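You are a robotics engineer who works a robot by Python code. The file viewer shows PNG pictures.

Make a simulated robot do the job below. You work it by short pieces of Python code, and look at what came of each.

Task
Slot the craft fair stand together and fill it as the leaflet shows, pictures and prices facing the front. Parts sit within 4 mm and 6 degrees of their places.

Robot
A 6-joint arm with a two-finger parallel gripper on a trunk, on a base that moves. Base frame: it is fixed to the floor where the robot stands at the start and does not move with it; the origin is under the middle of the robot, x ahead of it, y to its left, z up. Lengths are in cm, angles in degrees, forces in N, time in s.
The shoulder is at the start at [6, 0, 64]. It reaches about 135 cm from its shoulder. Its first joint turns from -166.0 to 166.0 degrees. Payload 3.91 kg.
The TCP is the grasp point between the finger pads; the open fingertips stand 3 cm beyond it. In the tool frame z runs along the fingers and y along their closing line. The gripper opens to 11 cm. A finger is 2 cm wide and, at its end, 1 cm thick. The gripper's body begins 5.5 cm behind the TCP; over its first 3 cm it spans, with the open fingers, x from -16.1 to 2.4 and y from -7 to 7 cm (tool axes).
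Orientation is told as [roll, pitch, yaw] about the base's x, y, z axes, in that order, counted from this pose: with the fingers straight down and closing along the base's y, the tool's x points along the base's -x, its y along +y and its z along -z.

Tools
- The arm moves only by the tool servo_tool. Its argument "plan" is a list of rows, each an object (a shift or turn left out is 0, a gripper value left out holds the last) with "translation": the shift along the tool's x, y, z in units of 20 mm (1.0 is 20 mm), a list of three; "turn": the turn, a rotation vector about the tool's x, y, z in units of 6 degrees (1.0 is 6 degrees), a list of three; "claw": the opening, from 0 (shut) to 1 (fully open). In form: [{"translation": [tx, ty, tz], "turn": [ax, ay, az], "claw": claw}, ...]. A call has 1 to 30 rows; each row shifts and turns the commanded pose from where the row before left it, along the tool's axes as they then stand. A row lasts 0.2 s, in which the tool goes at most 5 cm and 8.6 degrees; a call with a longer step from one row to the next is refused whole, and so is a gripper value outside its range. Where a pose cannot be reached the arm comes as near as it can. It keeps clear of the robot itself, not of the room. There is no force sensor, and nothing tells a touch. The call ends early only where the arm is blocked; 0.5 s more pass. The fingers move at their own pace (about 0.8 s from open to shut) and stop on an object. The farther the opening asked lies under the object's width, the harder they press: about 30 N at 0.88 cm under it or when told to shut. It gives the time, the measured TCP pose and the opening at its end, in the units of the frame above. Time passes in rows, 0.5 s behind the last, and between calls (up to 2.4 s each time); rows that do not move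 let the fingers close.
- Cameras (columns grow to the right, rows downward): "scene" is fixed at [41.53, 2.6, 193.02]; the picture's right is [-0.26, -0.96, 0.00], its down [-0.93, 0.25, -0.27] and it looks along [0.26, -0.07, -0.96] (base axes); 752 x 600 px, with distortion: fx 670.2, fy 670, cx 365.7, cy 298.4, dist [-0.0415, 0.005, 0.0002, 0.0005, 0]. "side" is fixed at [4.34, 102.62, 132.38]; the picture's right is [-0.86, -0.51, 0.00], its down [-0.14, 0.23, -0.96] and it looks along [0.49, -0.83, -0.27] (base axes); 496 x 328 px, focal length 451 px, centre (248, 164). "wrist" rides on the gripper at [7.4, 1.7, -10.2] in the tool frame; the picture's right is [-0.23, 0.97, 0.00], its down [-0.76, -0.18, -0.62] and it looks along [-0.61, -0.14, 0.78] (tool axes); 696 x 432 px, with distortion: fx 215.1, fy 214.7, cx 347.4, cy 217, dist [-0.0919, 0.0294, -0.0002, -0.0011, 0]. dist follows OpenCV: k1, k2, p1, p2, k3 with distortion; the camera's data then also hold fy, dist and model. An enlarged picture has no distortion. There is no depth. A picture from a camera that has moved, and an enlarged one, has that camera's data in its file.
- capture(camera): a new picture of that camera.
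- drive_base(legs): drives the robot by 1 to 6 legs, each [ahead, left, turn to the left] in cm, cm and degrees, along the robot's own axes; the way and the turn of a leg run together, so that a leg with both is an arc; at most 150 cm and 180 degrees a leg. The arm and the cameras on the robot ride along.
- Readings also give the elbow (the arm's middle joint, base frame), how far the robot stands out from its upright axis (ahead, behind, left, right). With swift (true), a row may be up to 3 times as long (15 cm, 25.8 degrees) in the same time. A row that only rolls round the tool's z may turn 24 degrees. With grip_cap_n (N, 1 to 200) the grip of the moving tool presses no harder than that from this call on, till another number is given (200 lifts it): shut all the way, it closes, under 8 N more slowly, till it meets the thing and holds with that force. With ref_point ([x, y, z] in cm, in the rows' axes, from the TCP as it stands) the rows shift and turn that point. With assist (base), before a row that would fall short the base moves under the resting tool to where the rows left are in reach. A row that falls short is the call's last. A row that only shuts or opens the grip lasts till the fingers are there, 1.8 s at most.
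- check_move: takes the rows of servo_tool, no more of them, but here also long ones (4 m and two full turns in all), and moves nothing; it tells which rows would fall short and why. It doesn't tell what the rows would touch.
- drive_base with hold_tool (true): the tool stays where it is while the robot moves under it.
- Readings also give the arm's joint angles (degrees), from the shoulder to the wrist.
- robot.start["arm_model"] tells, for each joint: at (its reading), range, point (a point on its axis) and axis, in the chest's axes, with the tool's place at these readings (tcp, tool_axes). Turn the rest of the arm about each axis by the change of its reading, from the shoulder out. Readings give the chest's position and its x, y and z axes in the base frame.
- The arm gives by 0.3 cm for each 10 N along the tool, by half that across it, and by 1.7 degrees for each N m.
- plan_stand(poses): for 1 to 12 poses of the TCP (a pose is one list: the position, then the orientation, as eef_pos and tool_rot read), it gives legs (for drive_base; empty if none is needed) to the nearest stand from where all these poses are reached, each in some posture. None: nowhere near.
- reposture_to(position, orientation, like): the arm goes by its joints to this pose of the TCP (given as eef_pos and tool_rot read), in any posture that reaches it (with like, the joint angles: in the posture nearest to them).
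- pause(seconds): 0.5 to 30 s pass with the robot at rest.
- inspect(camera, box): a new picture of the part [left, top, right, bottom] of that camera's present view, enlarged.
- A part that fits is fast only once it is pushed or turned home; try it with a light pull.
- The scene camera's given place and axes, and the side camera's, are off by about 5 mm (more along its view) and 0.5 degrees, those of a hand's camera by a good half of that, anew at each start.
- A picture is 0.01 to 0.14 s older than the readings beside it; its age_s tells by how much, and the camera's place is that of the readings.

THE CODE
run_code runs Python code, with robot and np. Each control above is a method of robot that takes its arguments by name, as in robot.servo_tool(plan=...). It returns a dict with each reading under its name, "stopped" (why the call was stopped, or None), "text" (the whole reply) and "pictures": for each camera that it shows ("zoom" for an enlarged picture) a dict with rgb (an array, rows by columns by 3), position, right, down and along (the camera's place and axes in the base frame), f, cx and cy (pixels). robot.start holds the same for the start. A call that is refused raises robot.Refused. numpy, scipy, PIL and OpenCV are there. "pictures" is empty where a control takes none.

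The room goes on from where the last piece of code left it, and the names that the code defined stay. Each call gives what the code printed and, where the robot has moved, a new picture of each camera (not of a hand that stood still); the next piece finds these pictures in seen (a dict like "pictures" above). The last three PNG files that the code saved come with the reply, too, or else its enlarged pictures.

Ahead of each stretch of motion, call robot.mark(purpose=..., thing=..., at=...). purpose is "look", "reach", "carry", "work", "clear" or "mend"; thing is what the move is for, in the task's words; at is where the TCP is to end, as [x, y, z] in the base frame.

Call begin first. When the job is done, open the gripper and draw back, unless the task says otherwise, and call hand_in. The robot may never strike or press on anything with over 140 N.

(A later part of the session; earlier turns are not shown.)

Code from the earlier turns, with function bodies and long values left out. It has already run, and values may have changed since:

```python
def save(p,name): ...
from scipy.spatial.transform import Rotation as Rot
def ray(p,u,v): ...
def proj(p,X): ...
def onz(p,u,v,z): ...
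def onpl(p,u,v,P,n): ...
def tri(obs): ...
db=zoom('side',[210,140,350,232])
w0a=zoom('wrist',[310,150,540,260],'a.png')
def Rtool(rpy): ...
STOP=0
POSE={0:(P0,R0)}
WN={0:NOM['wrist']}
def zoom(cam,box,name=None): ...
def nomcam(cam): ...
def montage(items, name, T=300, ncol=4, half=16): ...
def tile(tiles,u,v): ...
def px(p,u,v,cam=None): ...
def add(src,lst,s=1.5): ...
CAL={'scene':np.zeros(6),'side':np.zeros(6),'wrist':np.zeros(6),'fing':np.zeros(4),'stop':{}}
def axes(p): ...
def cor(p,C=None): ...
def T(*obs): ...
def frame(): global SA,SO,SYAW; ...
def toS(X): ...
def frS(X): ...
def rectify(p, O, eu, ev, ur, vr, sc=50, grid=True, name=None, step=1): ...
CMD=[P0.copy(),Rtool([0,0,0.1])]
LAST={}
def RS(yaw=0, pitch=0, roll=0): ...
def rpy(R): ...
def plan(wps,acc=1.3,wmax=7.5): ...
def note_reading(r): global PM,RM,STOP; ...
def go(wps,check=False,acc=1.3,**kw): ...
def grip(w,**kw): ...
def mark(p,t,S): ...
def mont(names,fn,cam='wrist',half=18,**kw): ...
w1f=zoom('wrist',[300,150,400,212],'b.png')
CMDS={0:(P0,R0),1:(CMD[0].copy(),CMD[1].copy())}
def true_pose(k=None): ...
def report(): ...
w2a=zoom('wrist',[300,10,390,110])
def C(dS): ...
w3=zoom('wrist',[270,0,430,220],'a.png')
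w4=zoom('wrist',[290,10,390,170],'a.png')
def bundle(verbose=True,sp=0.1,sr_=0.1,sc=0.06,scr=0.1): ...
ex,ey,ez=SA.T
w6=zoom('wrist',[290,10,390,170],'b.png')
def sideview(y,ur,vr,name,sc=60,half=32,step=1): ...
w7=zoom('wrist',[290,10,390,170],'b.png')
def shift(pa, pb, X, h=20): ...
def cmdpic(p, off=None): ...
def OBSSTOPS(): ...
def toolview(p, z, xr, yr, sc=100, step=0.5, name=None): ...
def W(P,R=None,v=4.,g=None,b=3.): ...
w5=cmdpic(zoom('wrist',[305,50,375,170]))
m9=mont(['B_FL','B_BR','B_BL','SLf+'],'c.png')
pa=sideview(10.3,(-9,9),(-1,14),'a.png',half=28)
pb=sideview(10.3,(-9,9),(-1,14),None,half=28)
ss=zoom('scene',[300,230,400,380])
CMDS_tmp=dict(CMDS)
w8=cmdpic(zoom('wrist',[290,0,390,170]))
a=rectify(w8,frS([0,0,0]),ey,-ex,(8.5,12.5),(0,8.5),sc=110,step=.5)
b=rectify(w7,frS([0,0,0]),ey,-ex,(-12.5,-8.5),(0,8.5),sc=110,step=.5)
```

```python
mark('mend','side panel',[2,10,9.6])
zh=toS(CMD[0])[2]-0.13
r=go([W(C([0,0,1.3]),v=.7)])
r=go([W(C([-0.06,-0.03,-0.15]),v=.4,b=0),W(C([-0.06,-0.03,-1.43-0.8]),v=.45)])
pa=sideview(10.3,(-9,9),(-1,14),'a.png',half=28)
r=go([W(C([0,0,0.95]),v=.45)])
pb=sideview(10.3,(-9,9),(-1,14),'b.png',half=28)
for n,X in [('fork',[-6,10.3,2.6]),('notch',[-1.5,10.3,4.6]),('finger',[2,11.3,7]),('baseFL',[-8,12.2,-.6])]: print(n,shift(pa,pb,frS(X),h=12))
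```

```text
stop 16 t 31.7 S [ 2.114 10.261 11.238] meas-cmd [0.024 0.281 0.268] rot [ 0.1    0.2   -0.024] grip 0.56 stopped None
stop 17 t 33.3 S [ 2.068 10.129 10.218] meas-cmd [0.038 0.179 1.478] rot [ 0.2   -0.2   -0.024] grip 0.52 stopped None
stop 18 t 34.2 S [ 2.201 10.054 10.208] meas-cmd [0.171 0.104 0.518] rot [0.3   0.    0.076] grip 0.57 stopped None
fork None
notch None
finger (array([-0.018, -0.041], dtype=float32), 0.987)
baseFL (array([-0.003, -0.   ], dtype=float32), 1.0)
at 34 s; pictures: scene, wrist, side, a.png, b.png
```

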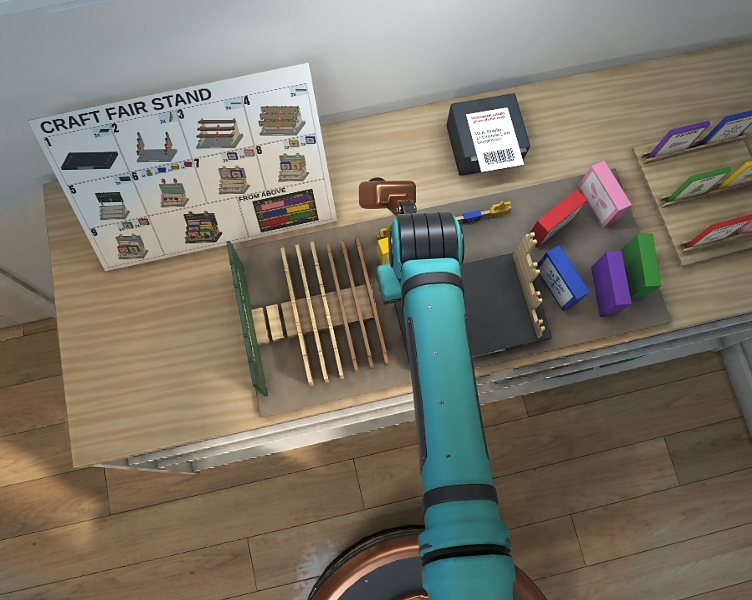

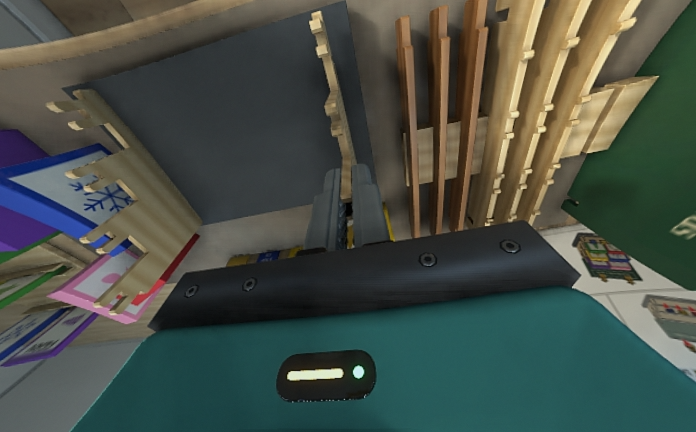

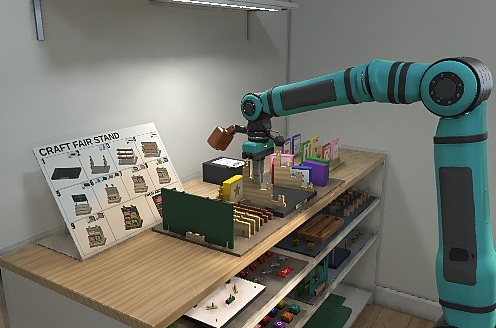

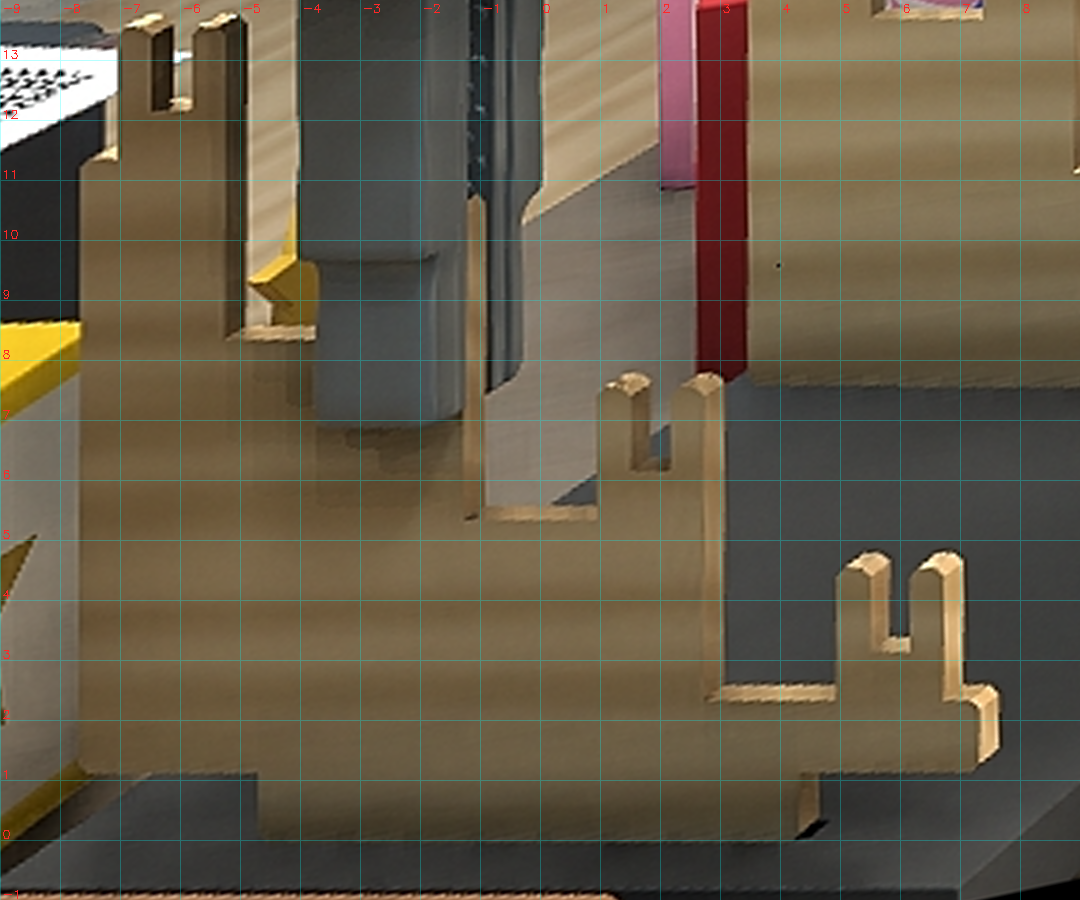

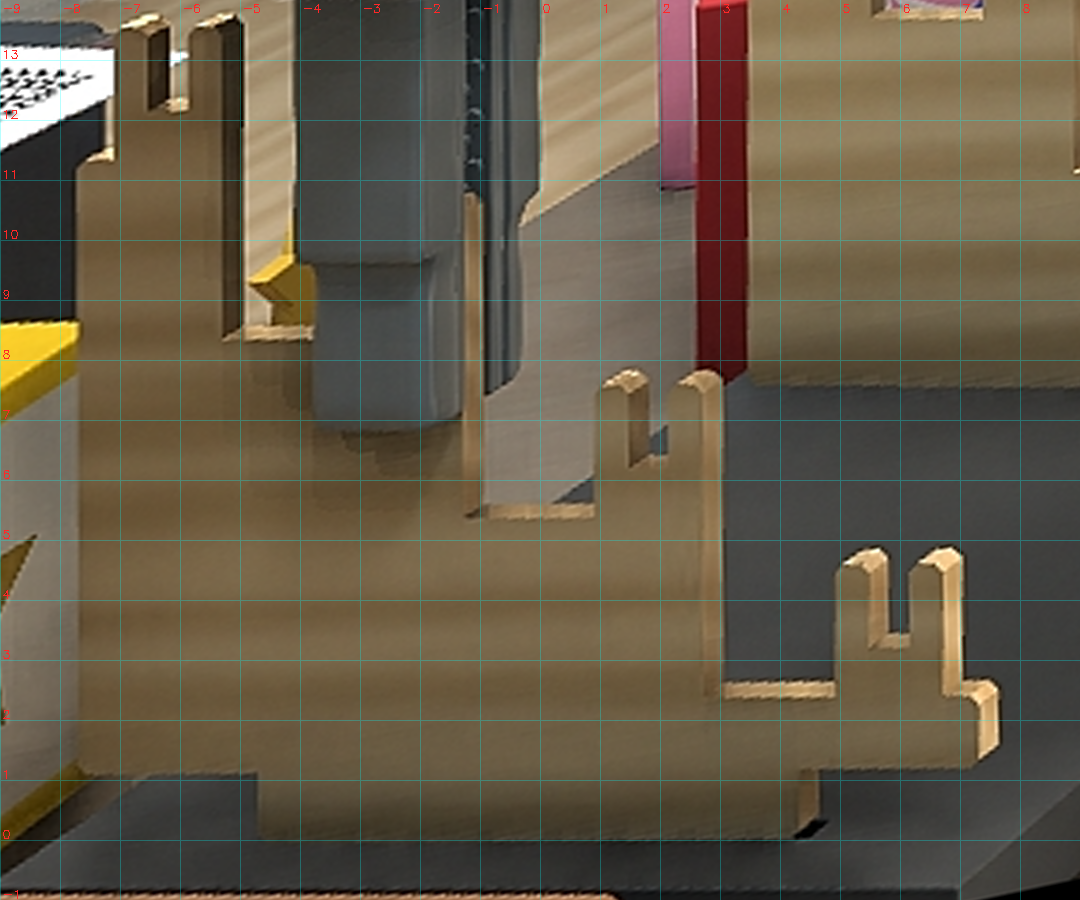

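```python
CMDS=dict(CMDS_tmp)
w9=zoom('wrist',[290,0,390,170],'b.png')
a=rectify(w9,frS([0,0,0]),ey,-ex,(8.5,12.5),(-4,8.5),sc=80,step=.5,name='a.png')
m10=montage([('wrist',(70,90),'FR'),('wrist',(345,18),'FL'),('wrist',(335,65),'slot'),('wrist',(372,165),'edge')],'c.png',half=18)
print('base shift',shift(db,pb,frS([-8,12.2,-.6]),h=20))
```

```text
base shift (array([ 0.189, -0.085], dtype=float32), 0.389)
at 34 s; pictures: b.png, a.png, c.png
```

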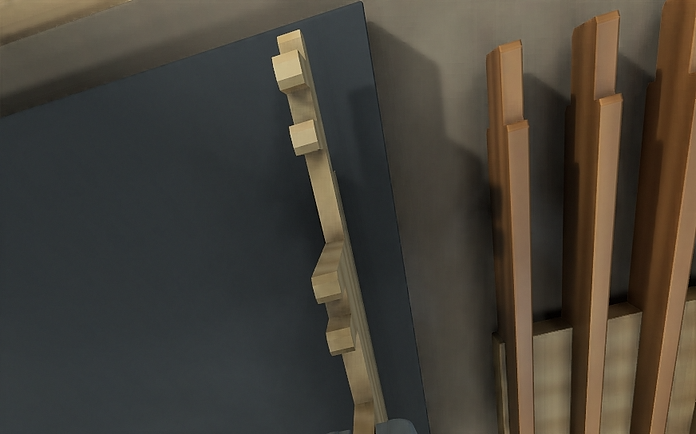

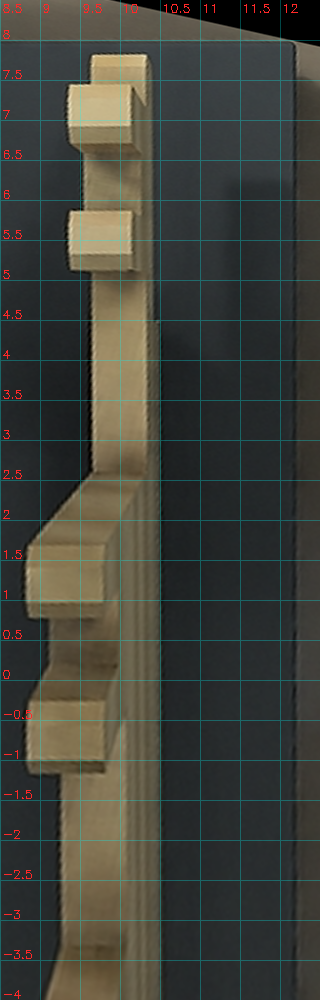

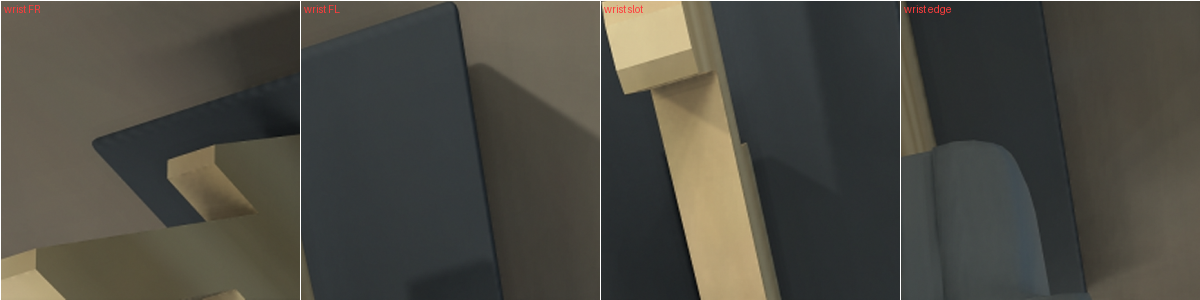

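```python
for k in sorted(WN):
    P,R=POSE[k];print(k,R.T@(WN[k]['position']-P),np.degrees(Rot.from_matrix(R.T@axes(WN[k])@(POSE[0][1].T@axes(WN[0])).T).as_rotvec()))
for p in (w0a,w1f,w2a,w3,w4,w5,w6,w7,w8,w9):
    k=p['stop'];P,R=POSE[k];print(k,R.T@(p['position']-P),np.degrees(Rot.from_matrix(R.T@axes(p)@(POSE[0][1].T@axes(WN[0])).T).as_rotvec()),p['age_s'])
print(LAST['text'])
```

```text
0 [  7.347   1.683 -10.19 ] [-0.  0. -0.]
1 [  7.487   1.636 -10.15 ] [-0.056  0.161 -0.196]
2 [  7.426   1.607 -10.32 ] [ 0.113  0.113 -0.168]
3 [  7.267   1.933 -10.291] [ 0.119  0.161 -0.212]
4 [  7.182   1.757 -10.384] [ 0.097  0.183 -0.2  ]
5 [  7.488   1.736 -10.267] [-0.02   0.115 -0.192]
6 [  7.421   1.768 -10.18 ] [ 0.136  0.176 -0.141]
7 [  7.388   1.736 -10.216] [ 0.013  0.122 -0.116]
8 [  7.37    1.732 -10.223] [ 0.038  0.177 -0.177]
9 [  7.443   1.86  -10.201] [ 0.018  0.16  -0.173]
10 [  7.398   1.711 -10.22 ] [ 0.025  0.093 -0.182]
11 [  7.598   1.714 -10.36 ] [ 0.013  0.129 -0.15 ]
12 [  7.474   1.773 -10.278] [ 0.066  0.12  -0.001]
13 [  7.516   1.711 -10.291] [ 0.187  0.074 -0.208]
14 [  7.406   1.704 -10.231] [ 0.083  0.047 -0.108]
15 [  7.377   1.796 -10.218] [ 0.084  0.039 -0.208]
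16 [  7.423   1.624 -10.291] [ 0.109 -0.    -0.214]
17 [  7.315   1.743 -10.23 ] [-0.006  0.076 -0.19 ]
18 [  7.495   1.689 -10.161] [-0.098  0.117 -0.24 ]
0 [  7.347   1.683 -10.19 ] [-0.  0. -0.] 0.038
1 [  7.487   1.636 -10.15 ] [-0.056  0.161 -0.196] 0.036
2 [  7.426   1.607 -10.32 ] [ 0.113  0.113 -0.168] 0.046
4 [  7.182   1.757 -10.384] [ 0.097  0.183 -0.2  ] 0.035
5 [  7.488   1.736 -10.267] [-0.02   0.115 -0.192] 0.044
13 [  7.516   1.711 -10.291] [ 0.187  0.074 -0.208] 0.045
6 [  7.421   1.768 -10.18 ] [ 0.136  0.176 -0.141] 0.023
7 [  7.388   1.736 -10.216] [ 0.013  0.122 -0.116] 0.051
15 [  7.377   1.796 -10.218] [ 0.084  0.039 -0.208] 0.032
18 [  7.495   1.689 -10.161] [-0.098  0.117 -0.24 ] 0.05
time_s: 34.2
eef_pos: [67.76, -12.16, 92.91]
tool_rot: [0.3, 0.0, -1.8]
grip_width: 0.57
joint angles: [11.3, 3.7, 0.0, 100.9, 0.4, 75.3, -9.6]
elbow: [14.56, -1.72, 122.92]
joints allow a turn about the tool's z of: [180.0, -160.0]
robot x, y, heading: [-0.11, -0.24, -0.1]
stands out: [84.2, 30.5, 30.5, 30.5]
chest position: [6.22, -0.06, 64.03]
chest axes: [[1.0, 0.0001, -0.0029], [-0.0001, 1.0, 0.0003], [0.0029, -0.0003, 1.0]]
at 34 s; pictures: none, as the robot has not moved
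```

```python
# fuse the two independent pose readings (eef reading and wrist camera place)
ks=sorted(WN);RAW=dict(POSE)
MT=np.mean([RAW[k][1].T@(WN[k]['position']-RAW[k][0]) for k in ks],0)
MR=Rot.from_matrix(np.array([RAW[k][1].T@axes(WN[k]) for k in ks])).mean().as_matrix()
def fuse(k):
    P,R=RAW[k];R2=Rot.from_matrix(axes(WN[k])).as_matrix()@MR.T
    Rf=Rot.from_matrix(np.array([R,R2])).mean().as_matrix();P2=WN[k]['position']-Rf@MT
    POSE[k]=((P+P2)/2,Rf)
for k in ks: fuse(k)
def cor(p,C=None):
    C=C or CAL
    d=C[p['cam']]
    if p['cam']=='wrist':
        P,R=POSE[p['stop']];A=R@MR;t=P+R@MT
    else: A=axes(p);t=np.array(p['position'],float)
    t=t+A@d[:3];A=A@Rot.from_rotvec(np.radians(d[3:])).as_matrix()
    if p['cam']=='wrist' and p['stop'] in C['stop']:
        e=C['stop'][p['stop']];Q=Rot.from_rotvec(np.radians(e[3:])).as_matrix()
        t=P+Q@(t-P)+e[:3];A=Q@A
    q=dict(p);q.update(position=t,right=A[:,0],down=A[:,1],along=A[:,2]);return q
def note_reading(r):
    global STOP,PM,RM
    LAST.clear();LAST.update(r);STOP+=1
    RAW[STOP]=(np.array(r['eef_pos'],float),Rtool(r['tool_rot']))
    pics=r.get('pictures') or {}
    w=pics['wrist'] if 'wrist' in pics else robot.capture(camera='wrist')['pictures']['wrist']
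    WN[STOP]={k:v for k,v in w.items() if k!='rgb'};fuse(STOP);PM,RM=POSE[STOP]
    ALLCMD[STOP]=(CMD[0].copy(),CMD[1].copy())
    e=np.degrees(Rot.from_matrix(RM@CMD[1].T).as_rotvec())@SA
    print('stop',STOP,'t',r['time_s'],'S',toS(PM),'meas-cmd',(PM-CMD[0])@SA,'rot',e,'grip',r['grip_width'],'stopped',r['stopped'])
ALLCMD={}
CAL['stop']={}
add(m9,[('B_FL',153,72),('SLf+',1055,149),('B_BL',750,151)],2)
add(m10,[('B_FR',91,142),('B_FL',457,2)],2.5)
SX=bundle(sp=.055,sr_=.05,sc=.09);frame();print(SO,SYAW);ex,ey,ez=SA.T;report()
for k in CAL['stop']: print(k,CAL['stop'][k])
r=go([W(C([0,-0.05,0.4]),v=.4,b=0),W(C([-0.02,-0.17,0.55]),v=.3)])
def slotview(y0,name):
    p=zoom('wrist',[300,40,380,170]);return rectify(p,frS([0,0,0]),ey,-ex,(y0-1,y0+2.6),(-3,5.5),sc=120,step=.5,name=name)
a=slotview(10,'a.png')
pa=sideview(10.3,(-9,9),(-1,5),'b.png',half=28)
```

```text
cost 37.97055891522919 n 195
scene [ 0.028  0.226  0.499  0.174 -0.049 -0.274] +- [0.237 0.224 0.214 0.119 0.122 0.07 ]
side [ 0.025 -0.028 -0.31   0.045  0.415  0.09 ] +- [0.202 0.235 0.274 0.083 0.087 0.088]
wrist [-0.162  0.279  0.481  0.169  0.133 -0.268] +- [0.022 0.119 0.157 0.083 0.052 0.058]
fing [-0.013  0.088 -0.097 -0.02 ] +- [0.017 0.02  0.072 0.187]
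off [ 0.016  0.02   0.157 -0.073  0.13  -0.008] +- [0.042 0.042 0.041 0.046 0.045 0.044]
[ 65.28  -22.137  82.68 ] -1.9592278729669912
0 true-cmd [-0.011 -0.013  0.036] [ 0.036  0.    -0.078] true S [-27.946 -21.994  30.076]
1 true-cmd [-0.095  0.176  0.105] [-0.075  0.139  0.078] true S [-3.056  4.167 22.059]
2 true-cmd [ 0.089 -0.091  0.135] [-0.141  0.102 -0.035] true S [ 7.177 31.376 15.391]
5 true-cmd [0.049 0.077 0.206] [-0.062  0.175 -0.01 ] true S [ 1.952 -9.984 11.647]
13 true-cmd [-0.045  0.     0.172] [0.005 0.173 0.007] true S [ 1.821  9.923 11.595]
0 [-0.047  0.015  0.062  0.012  0.053  0.002]
1 [ 0.039 -0.057  0.03  -0.027  0.013  0.016]
2 [-0.025 -0.     0.014 -0.009  0.001 -0.014]
5 [ 0.057  0.011 -0.033  0.003 -0.028 -0.002]
13 [ 0.021 -0.029  0.011 -0.026 -0.009  0.008]
18 [-0.009  0.047 -0.032  0.018 -0.004 -0.   ]
stop 19 t 35.0 S [ 2.075  9.786 10.519] meas-cmd [0.129 0.003 0.256] rot [-0.006  0.125 -0.018] grip 0.57 stopped None
at 35 s; pictures: scene, wrist, side, a.png, b.png
```

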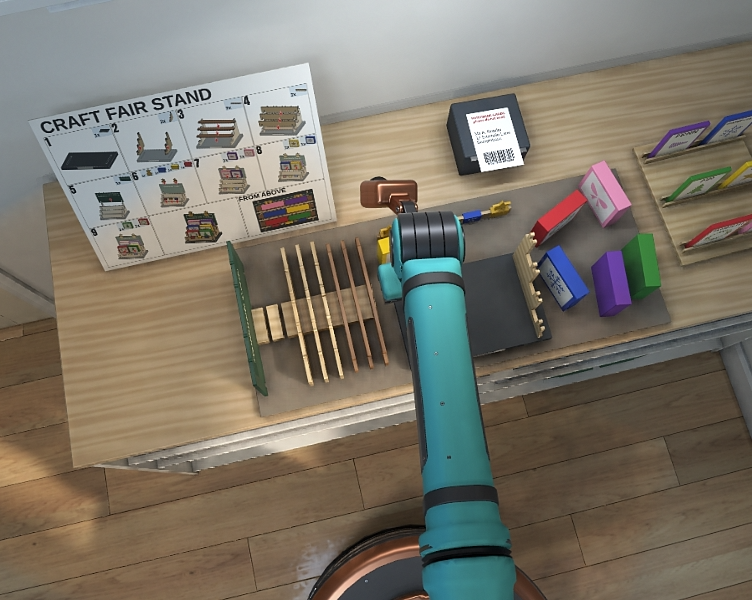

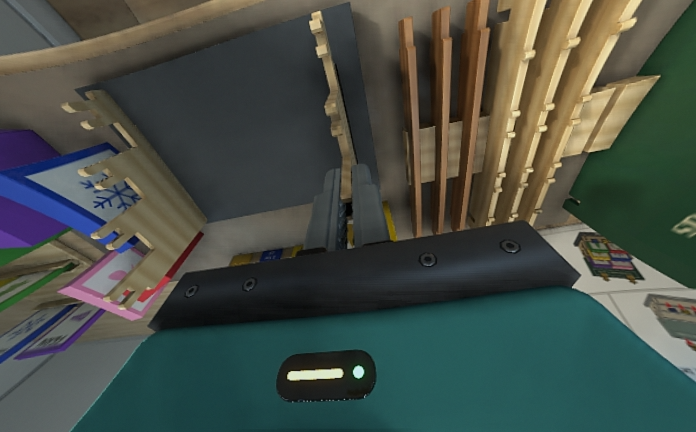

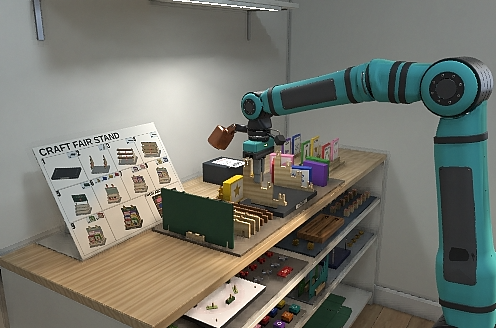

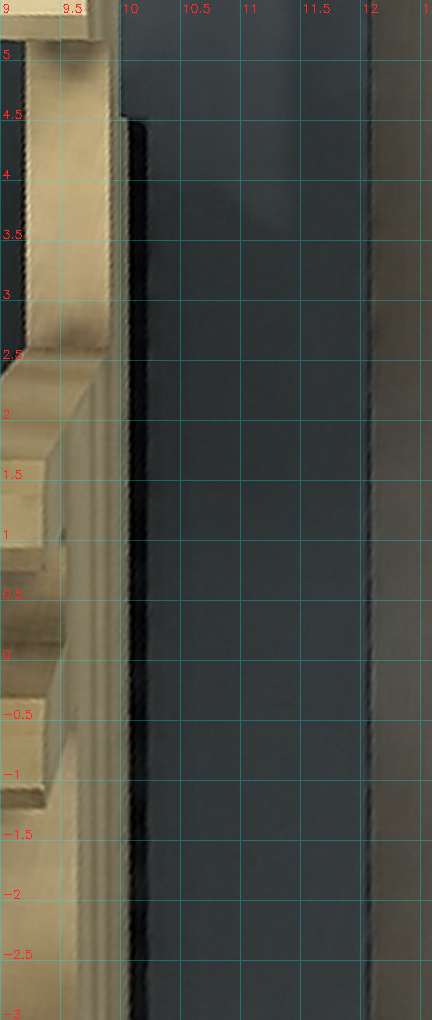

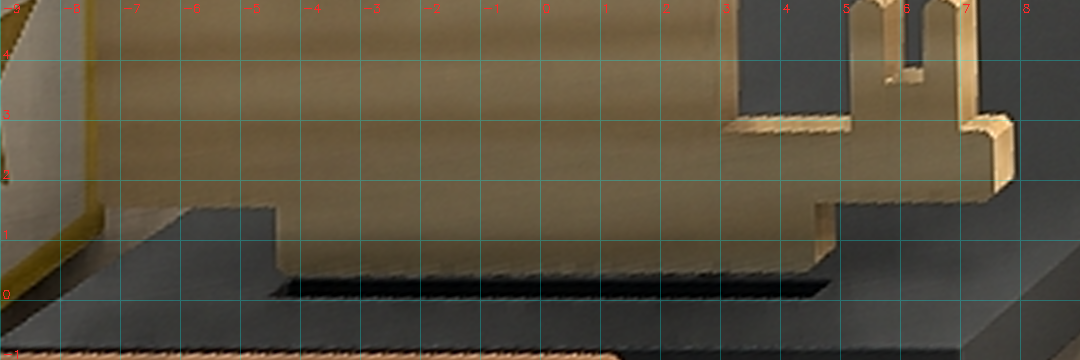

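```python
r=go([W(C([0.01,0.08,-0.1]),v=.3,b=0),W(C([0.01,0.08,-0.75]),v=.3)])
a=slotview(10,'a.png')
pa=sideview(10.3,(-9,9),(-1,5),'b.png',half=28)
```

```text
stop 20 t 35.8 S [2.001 9.916 9.955] meas-cmd [0.044 0.054 0.442] rot [-0.081  0.123 -0.026] grip 0.57 stopped None
at 36 s; pictures: scene, wrist, side, a.png, b.png
```

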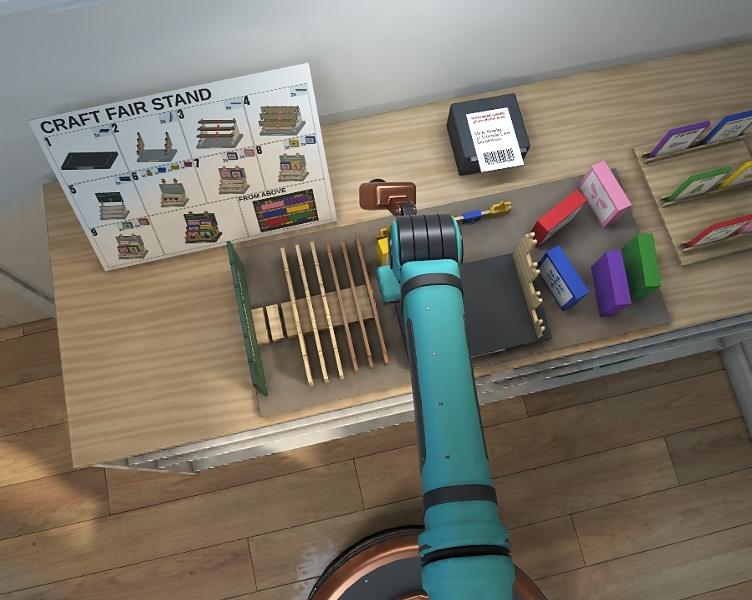

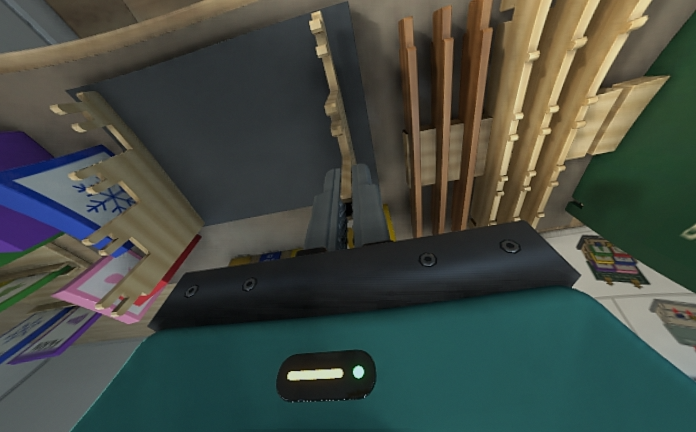

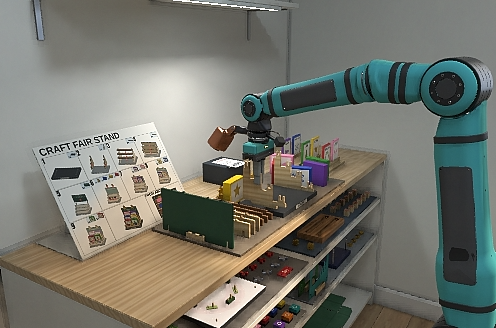

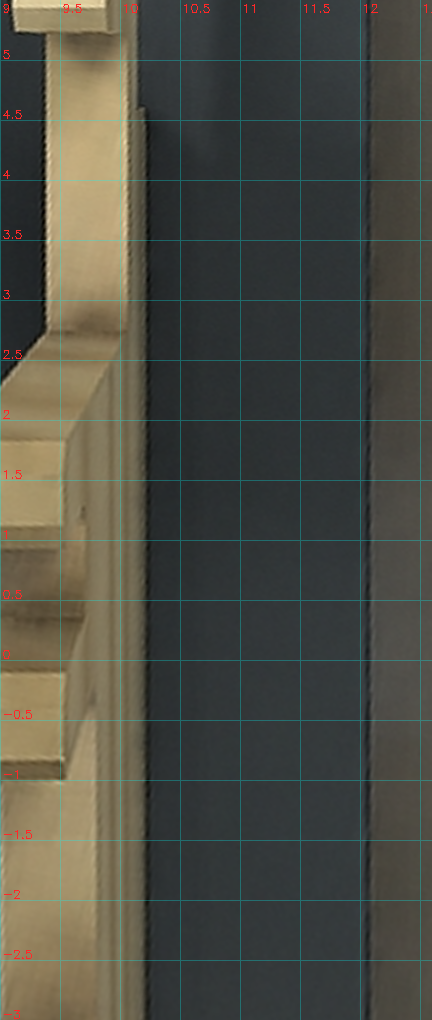

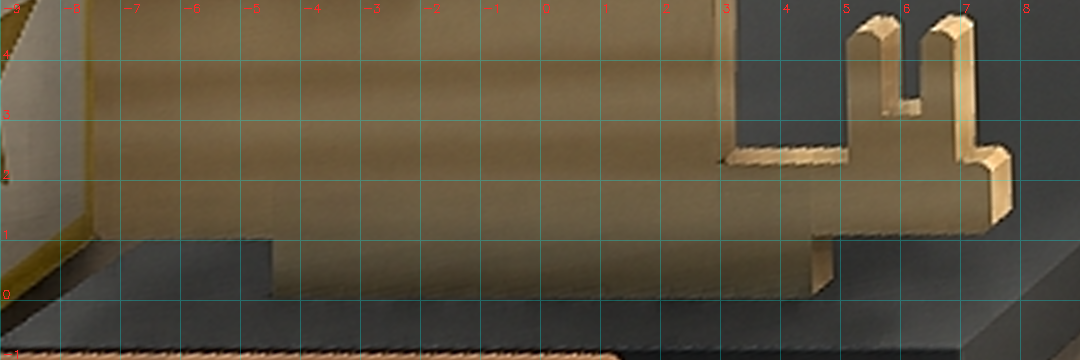

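```python
r=go([W(C([0.08,-0.01,0.03]),v=.2,b=0),W(C([0.08,-0.01,-0.25]),v=.25)])
a=slotview(10,'a.png')
pa=sideview(10.3,(-9,9),(-1,5),'b.png',half=28)
```

```text
stop 21 t 36.7 S [2.106 9.992 9.399] meas-cmd [0.07  0.14  0.136] rot [ 0.025  0.197 -0.066] grip 0.57 stopped None
at 37 s; pictures: scene, wrist, side, a.png, b.png
```

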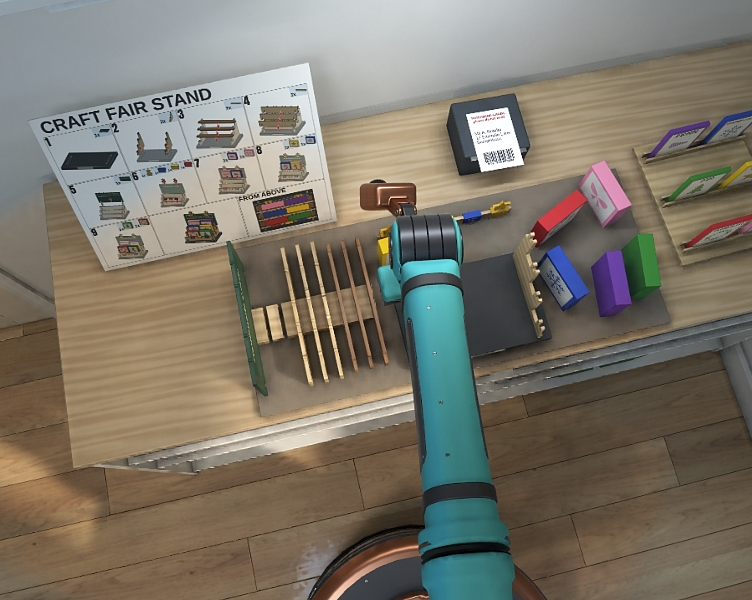

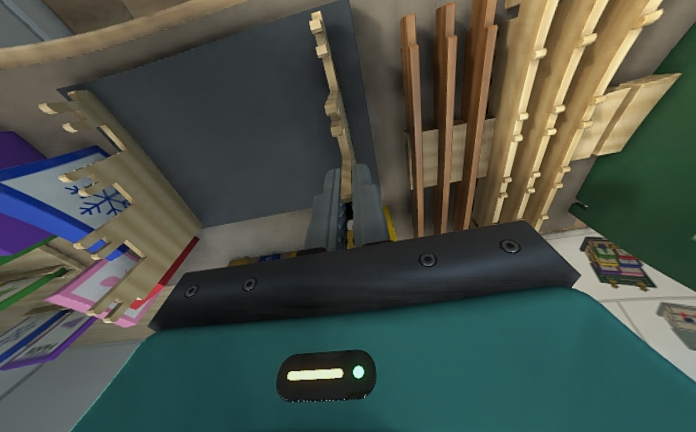

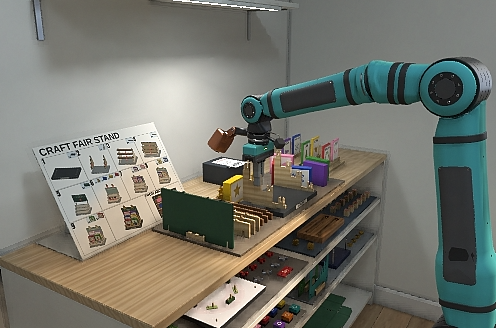

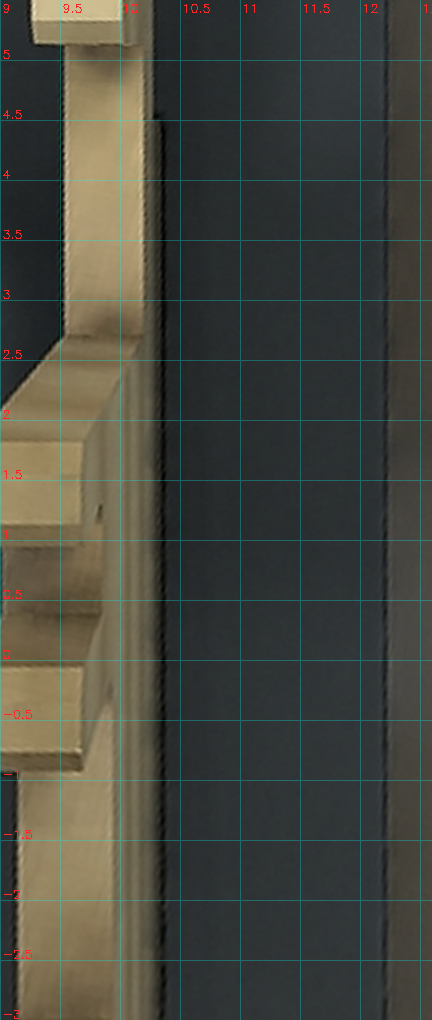

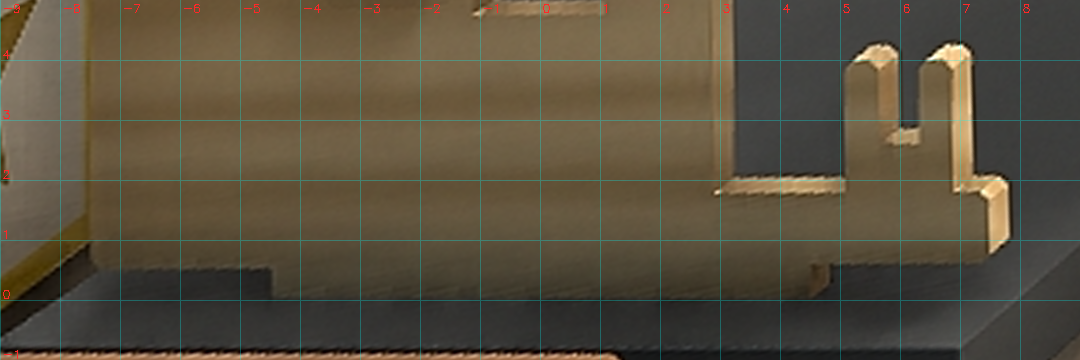

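```python
def turned(rv,pivotS,dS=(0,0,0)):
    # commanded pose turned by rotation vector rv (deg, stand axes) about a stand-frame point, then shifted
    Q=Rot.from_rotvec(np.radians(SA@np.array(rv,float))).as_matrix();p=frS(pivotS)
    return p+Q@(CMD[0]-p)+SA@np.array(dS,float),Q@CMD[1]
P,R=turned([0,-.3,0],[0,10,0],[0,0,-.4])
r=go([W(P,R,v=.35,b=0),W(P-.88*ez,R,v=.35)])
pa=sideview(10.3,(-9,9),(-1,14),'a.png',half=28)
r=go([W(C([0,0,0.9]),v=.45)])
pb=sideview(10.3,(-9,9),(-1,14),'b.png',half=28)
for n,X in [('fork',[-6,10.3,2.6]),('notch',[-1.5,10.3,4.6]),('finger',[2,11.3,7]),('baseFL',[-8,12.2,-.6])]: print(n,shift(pa,pb,frS(X),h=12))
```

```text
stop 22 t 37.7 S [ 2.032 10.034  8.942] meas-cmd [0.044 0.181 0.948] rot [-0.218 -0.032 -0.029] grip 0.57 stopped None
stop 23 t 39.0 S [2.013 9.903 9.046] meas-cmd [0.025 0.05  0.153] rot [ 0.215 -0.045 -0.085] grip 0.57 stopped None
fork (array([0.025, 0.033], dtype=float32), 0.938)
notch (array([0.005, 0.055], dtype=float32), 0.906)
finger None
baseFL (array([ 0.001, -0.001], dtype=float32), 1.0)
at 39 s; pictures: scene, wrist, side, a.png, b.png
```

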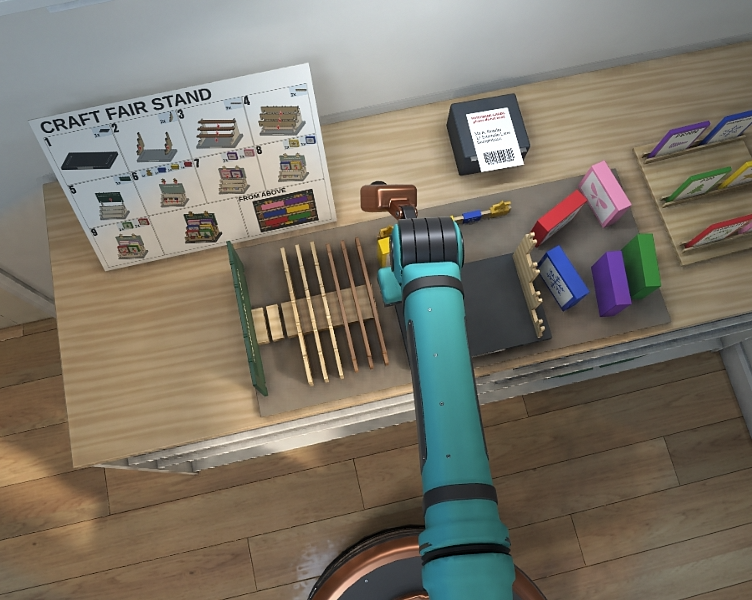

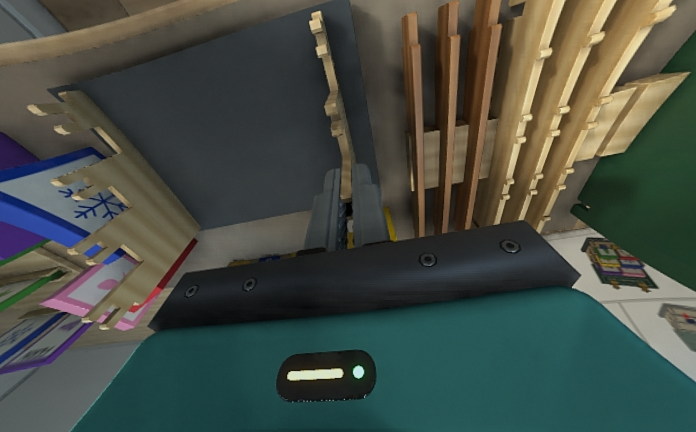

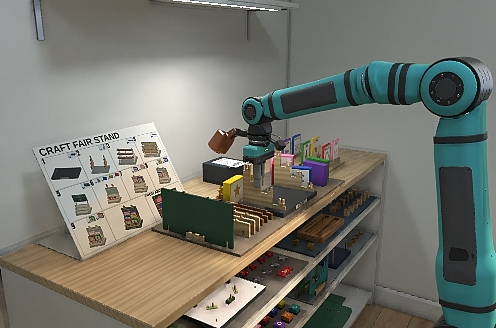

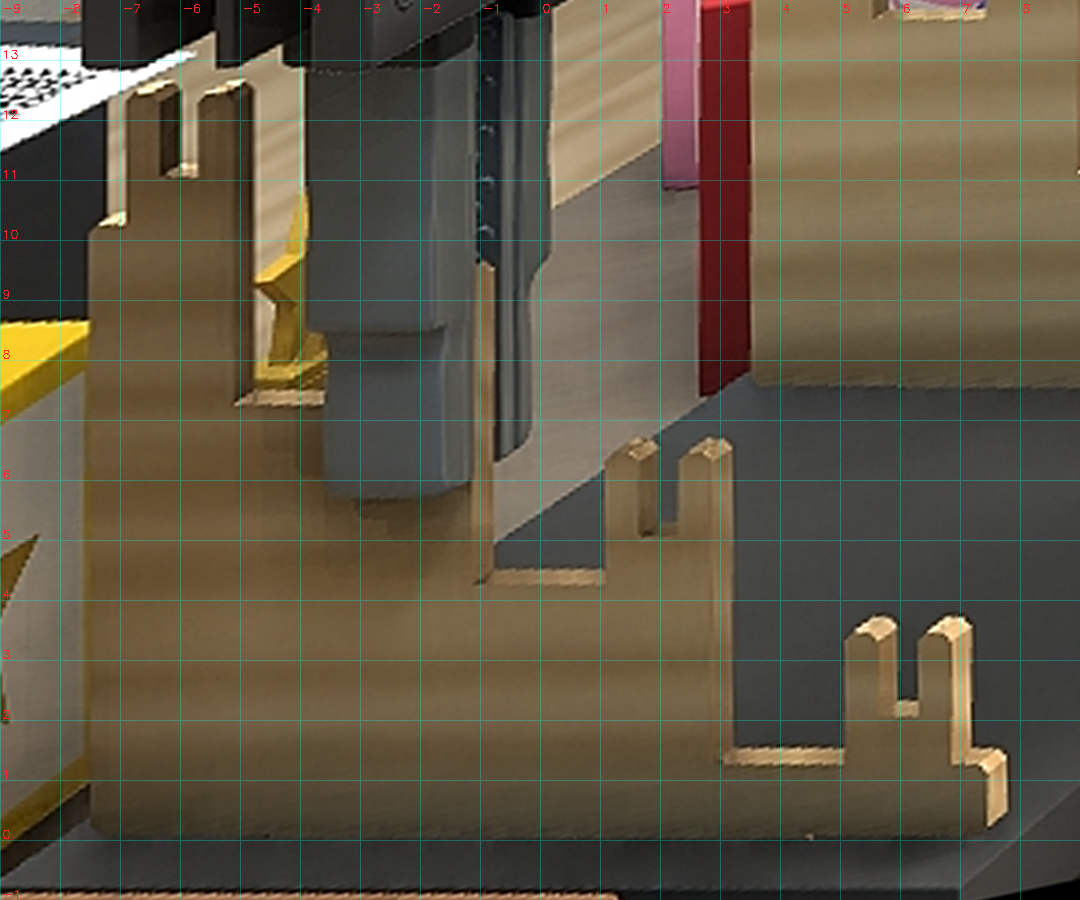

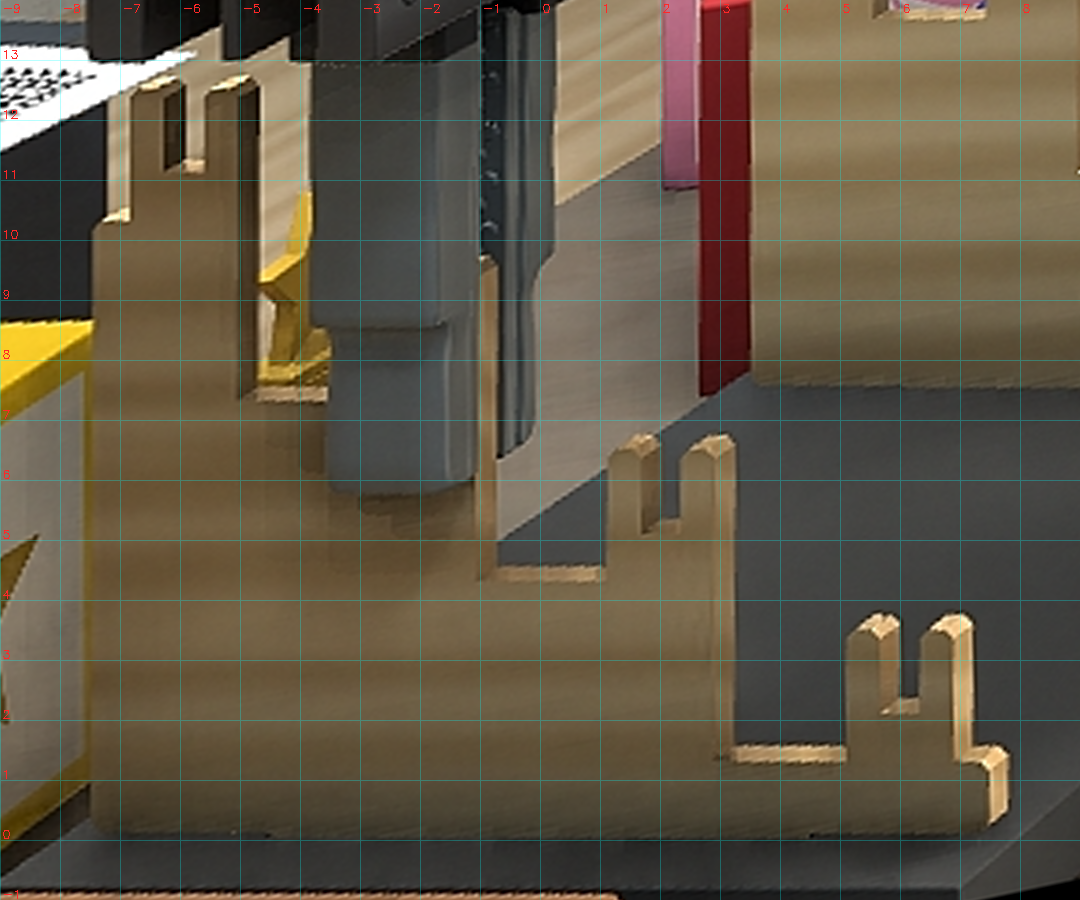

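```python
r=go([W(C([0,0,2.6]),v=1.2)])
r=go([W(C([0,0,-1.2]),v=.7)])
a=slotview(10,'a.png')
pa=sideview(10.3,(-9,9),(-1,14),'b.png',half=28)
```

```text
stop 24 t 40.6 S [ 2.068  9.838 11.649] meas-cmd [ 0.08  -0.014  0.155] rot [-0.044  0.046  0.015] grip 0.57 stopped None
stop 25 t 41.6 S [ 2.036  9.85  10.542] meas-cmd [ 0.048 -0.003  0.249] rot [-0.085  0.008  0.039] grip 0.57 stopped None
at 42 s; pictures: scene, wrist, side, a.png, b.png
```

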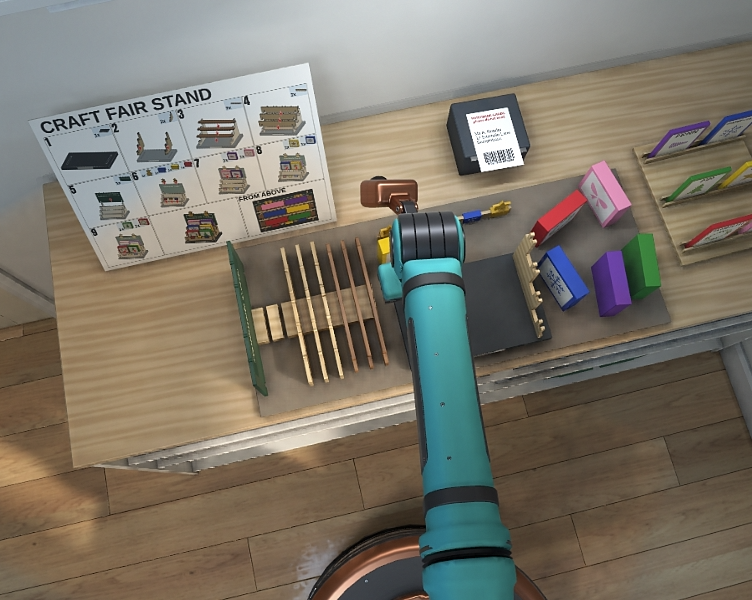

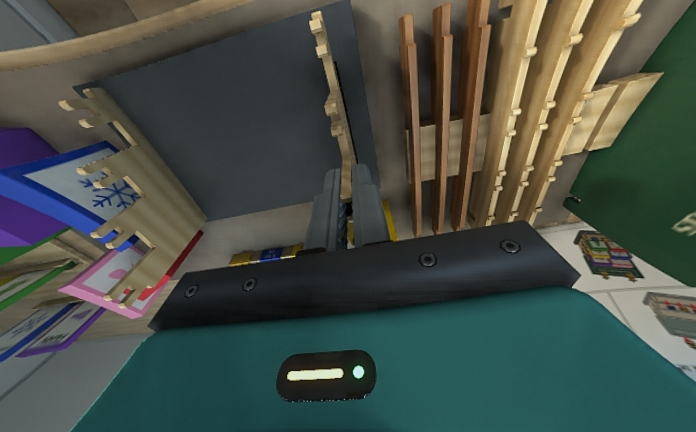

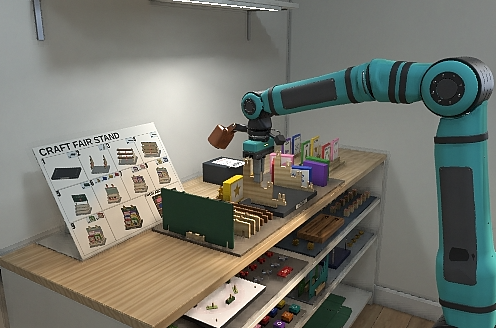

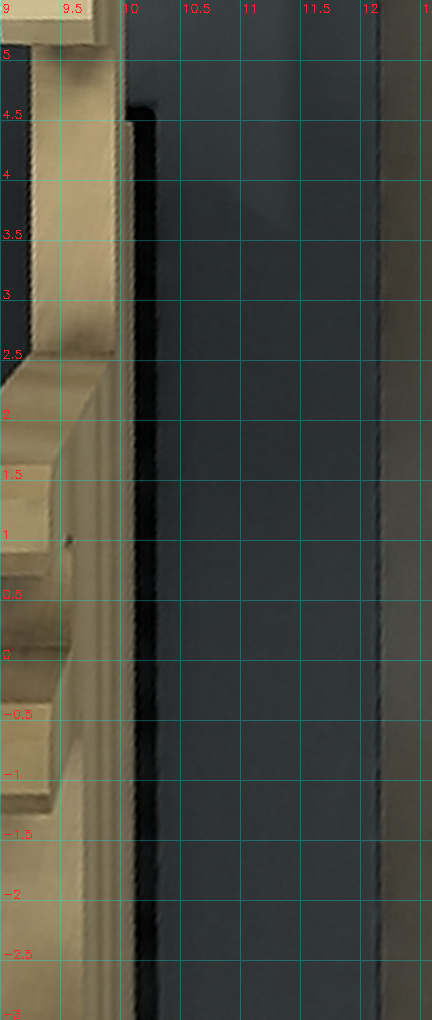

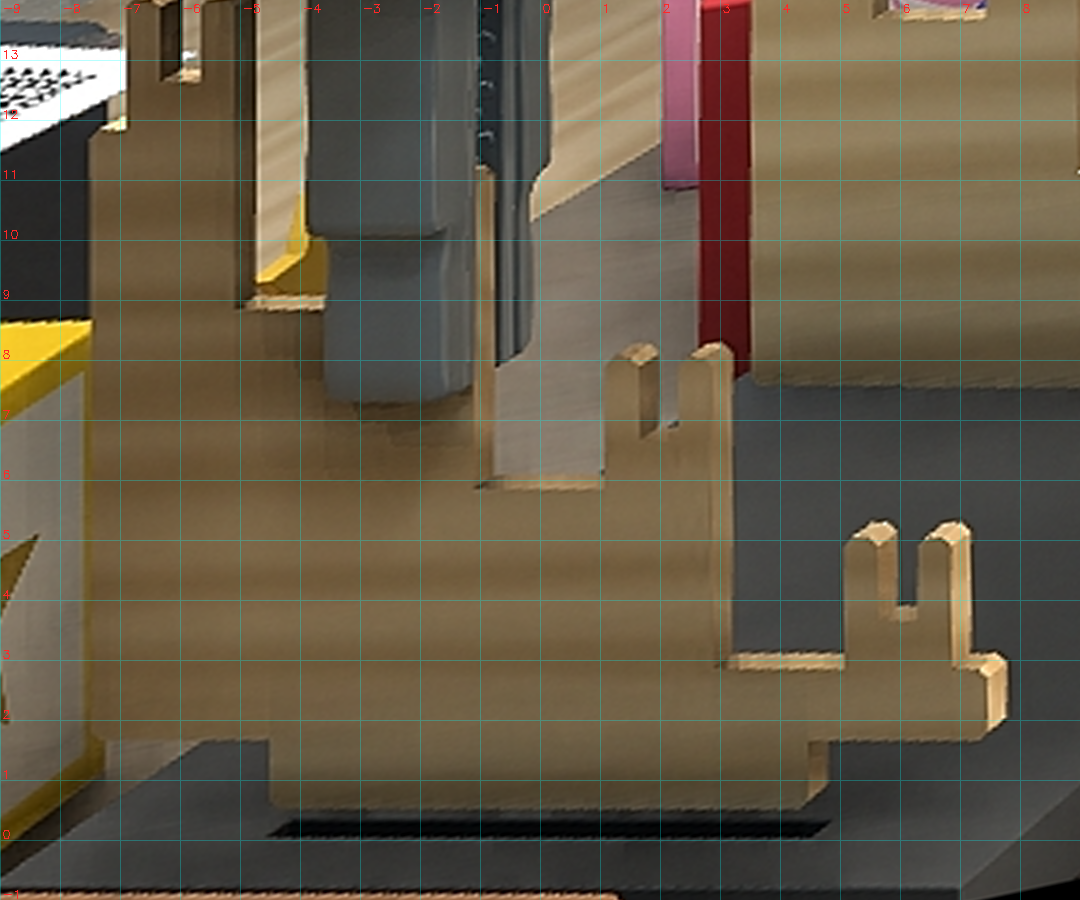

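```python
r=go([W(C([-0.05,0.11,-0.15]),v=.25,b=0),W(C([-0.05,0.11,-0.85]),v=.3)])
a=slotview(10,'a.png')
pa=sideview(10.3,(-9,9),(-1,14),'b.png',half=28)
```

```text
stop 26 t 42.9 S [2.167 9.888 9.658] meas-cmd [ 0.229 -0.074  0.214] rot [-0.058  0.141 -0.021] grip 0.57 stopped None
at 43 s; pictures: scene, wrist, side, a.png, b.png
```

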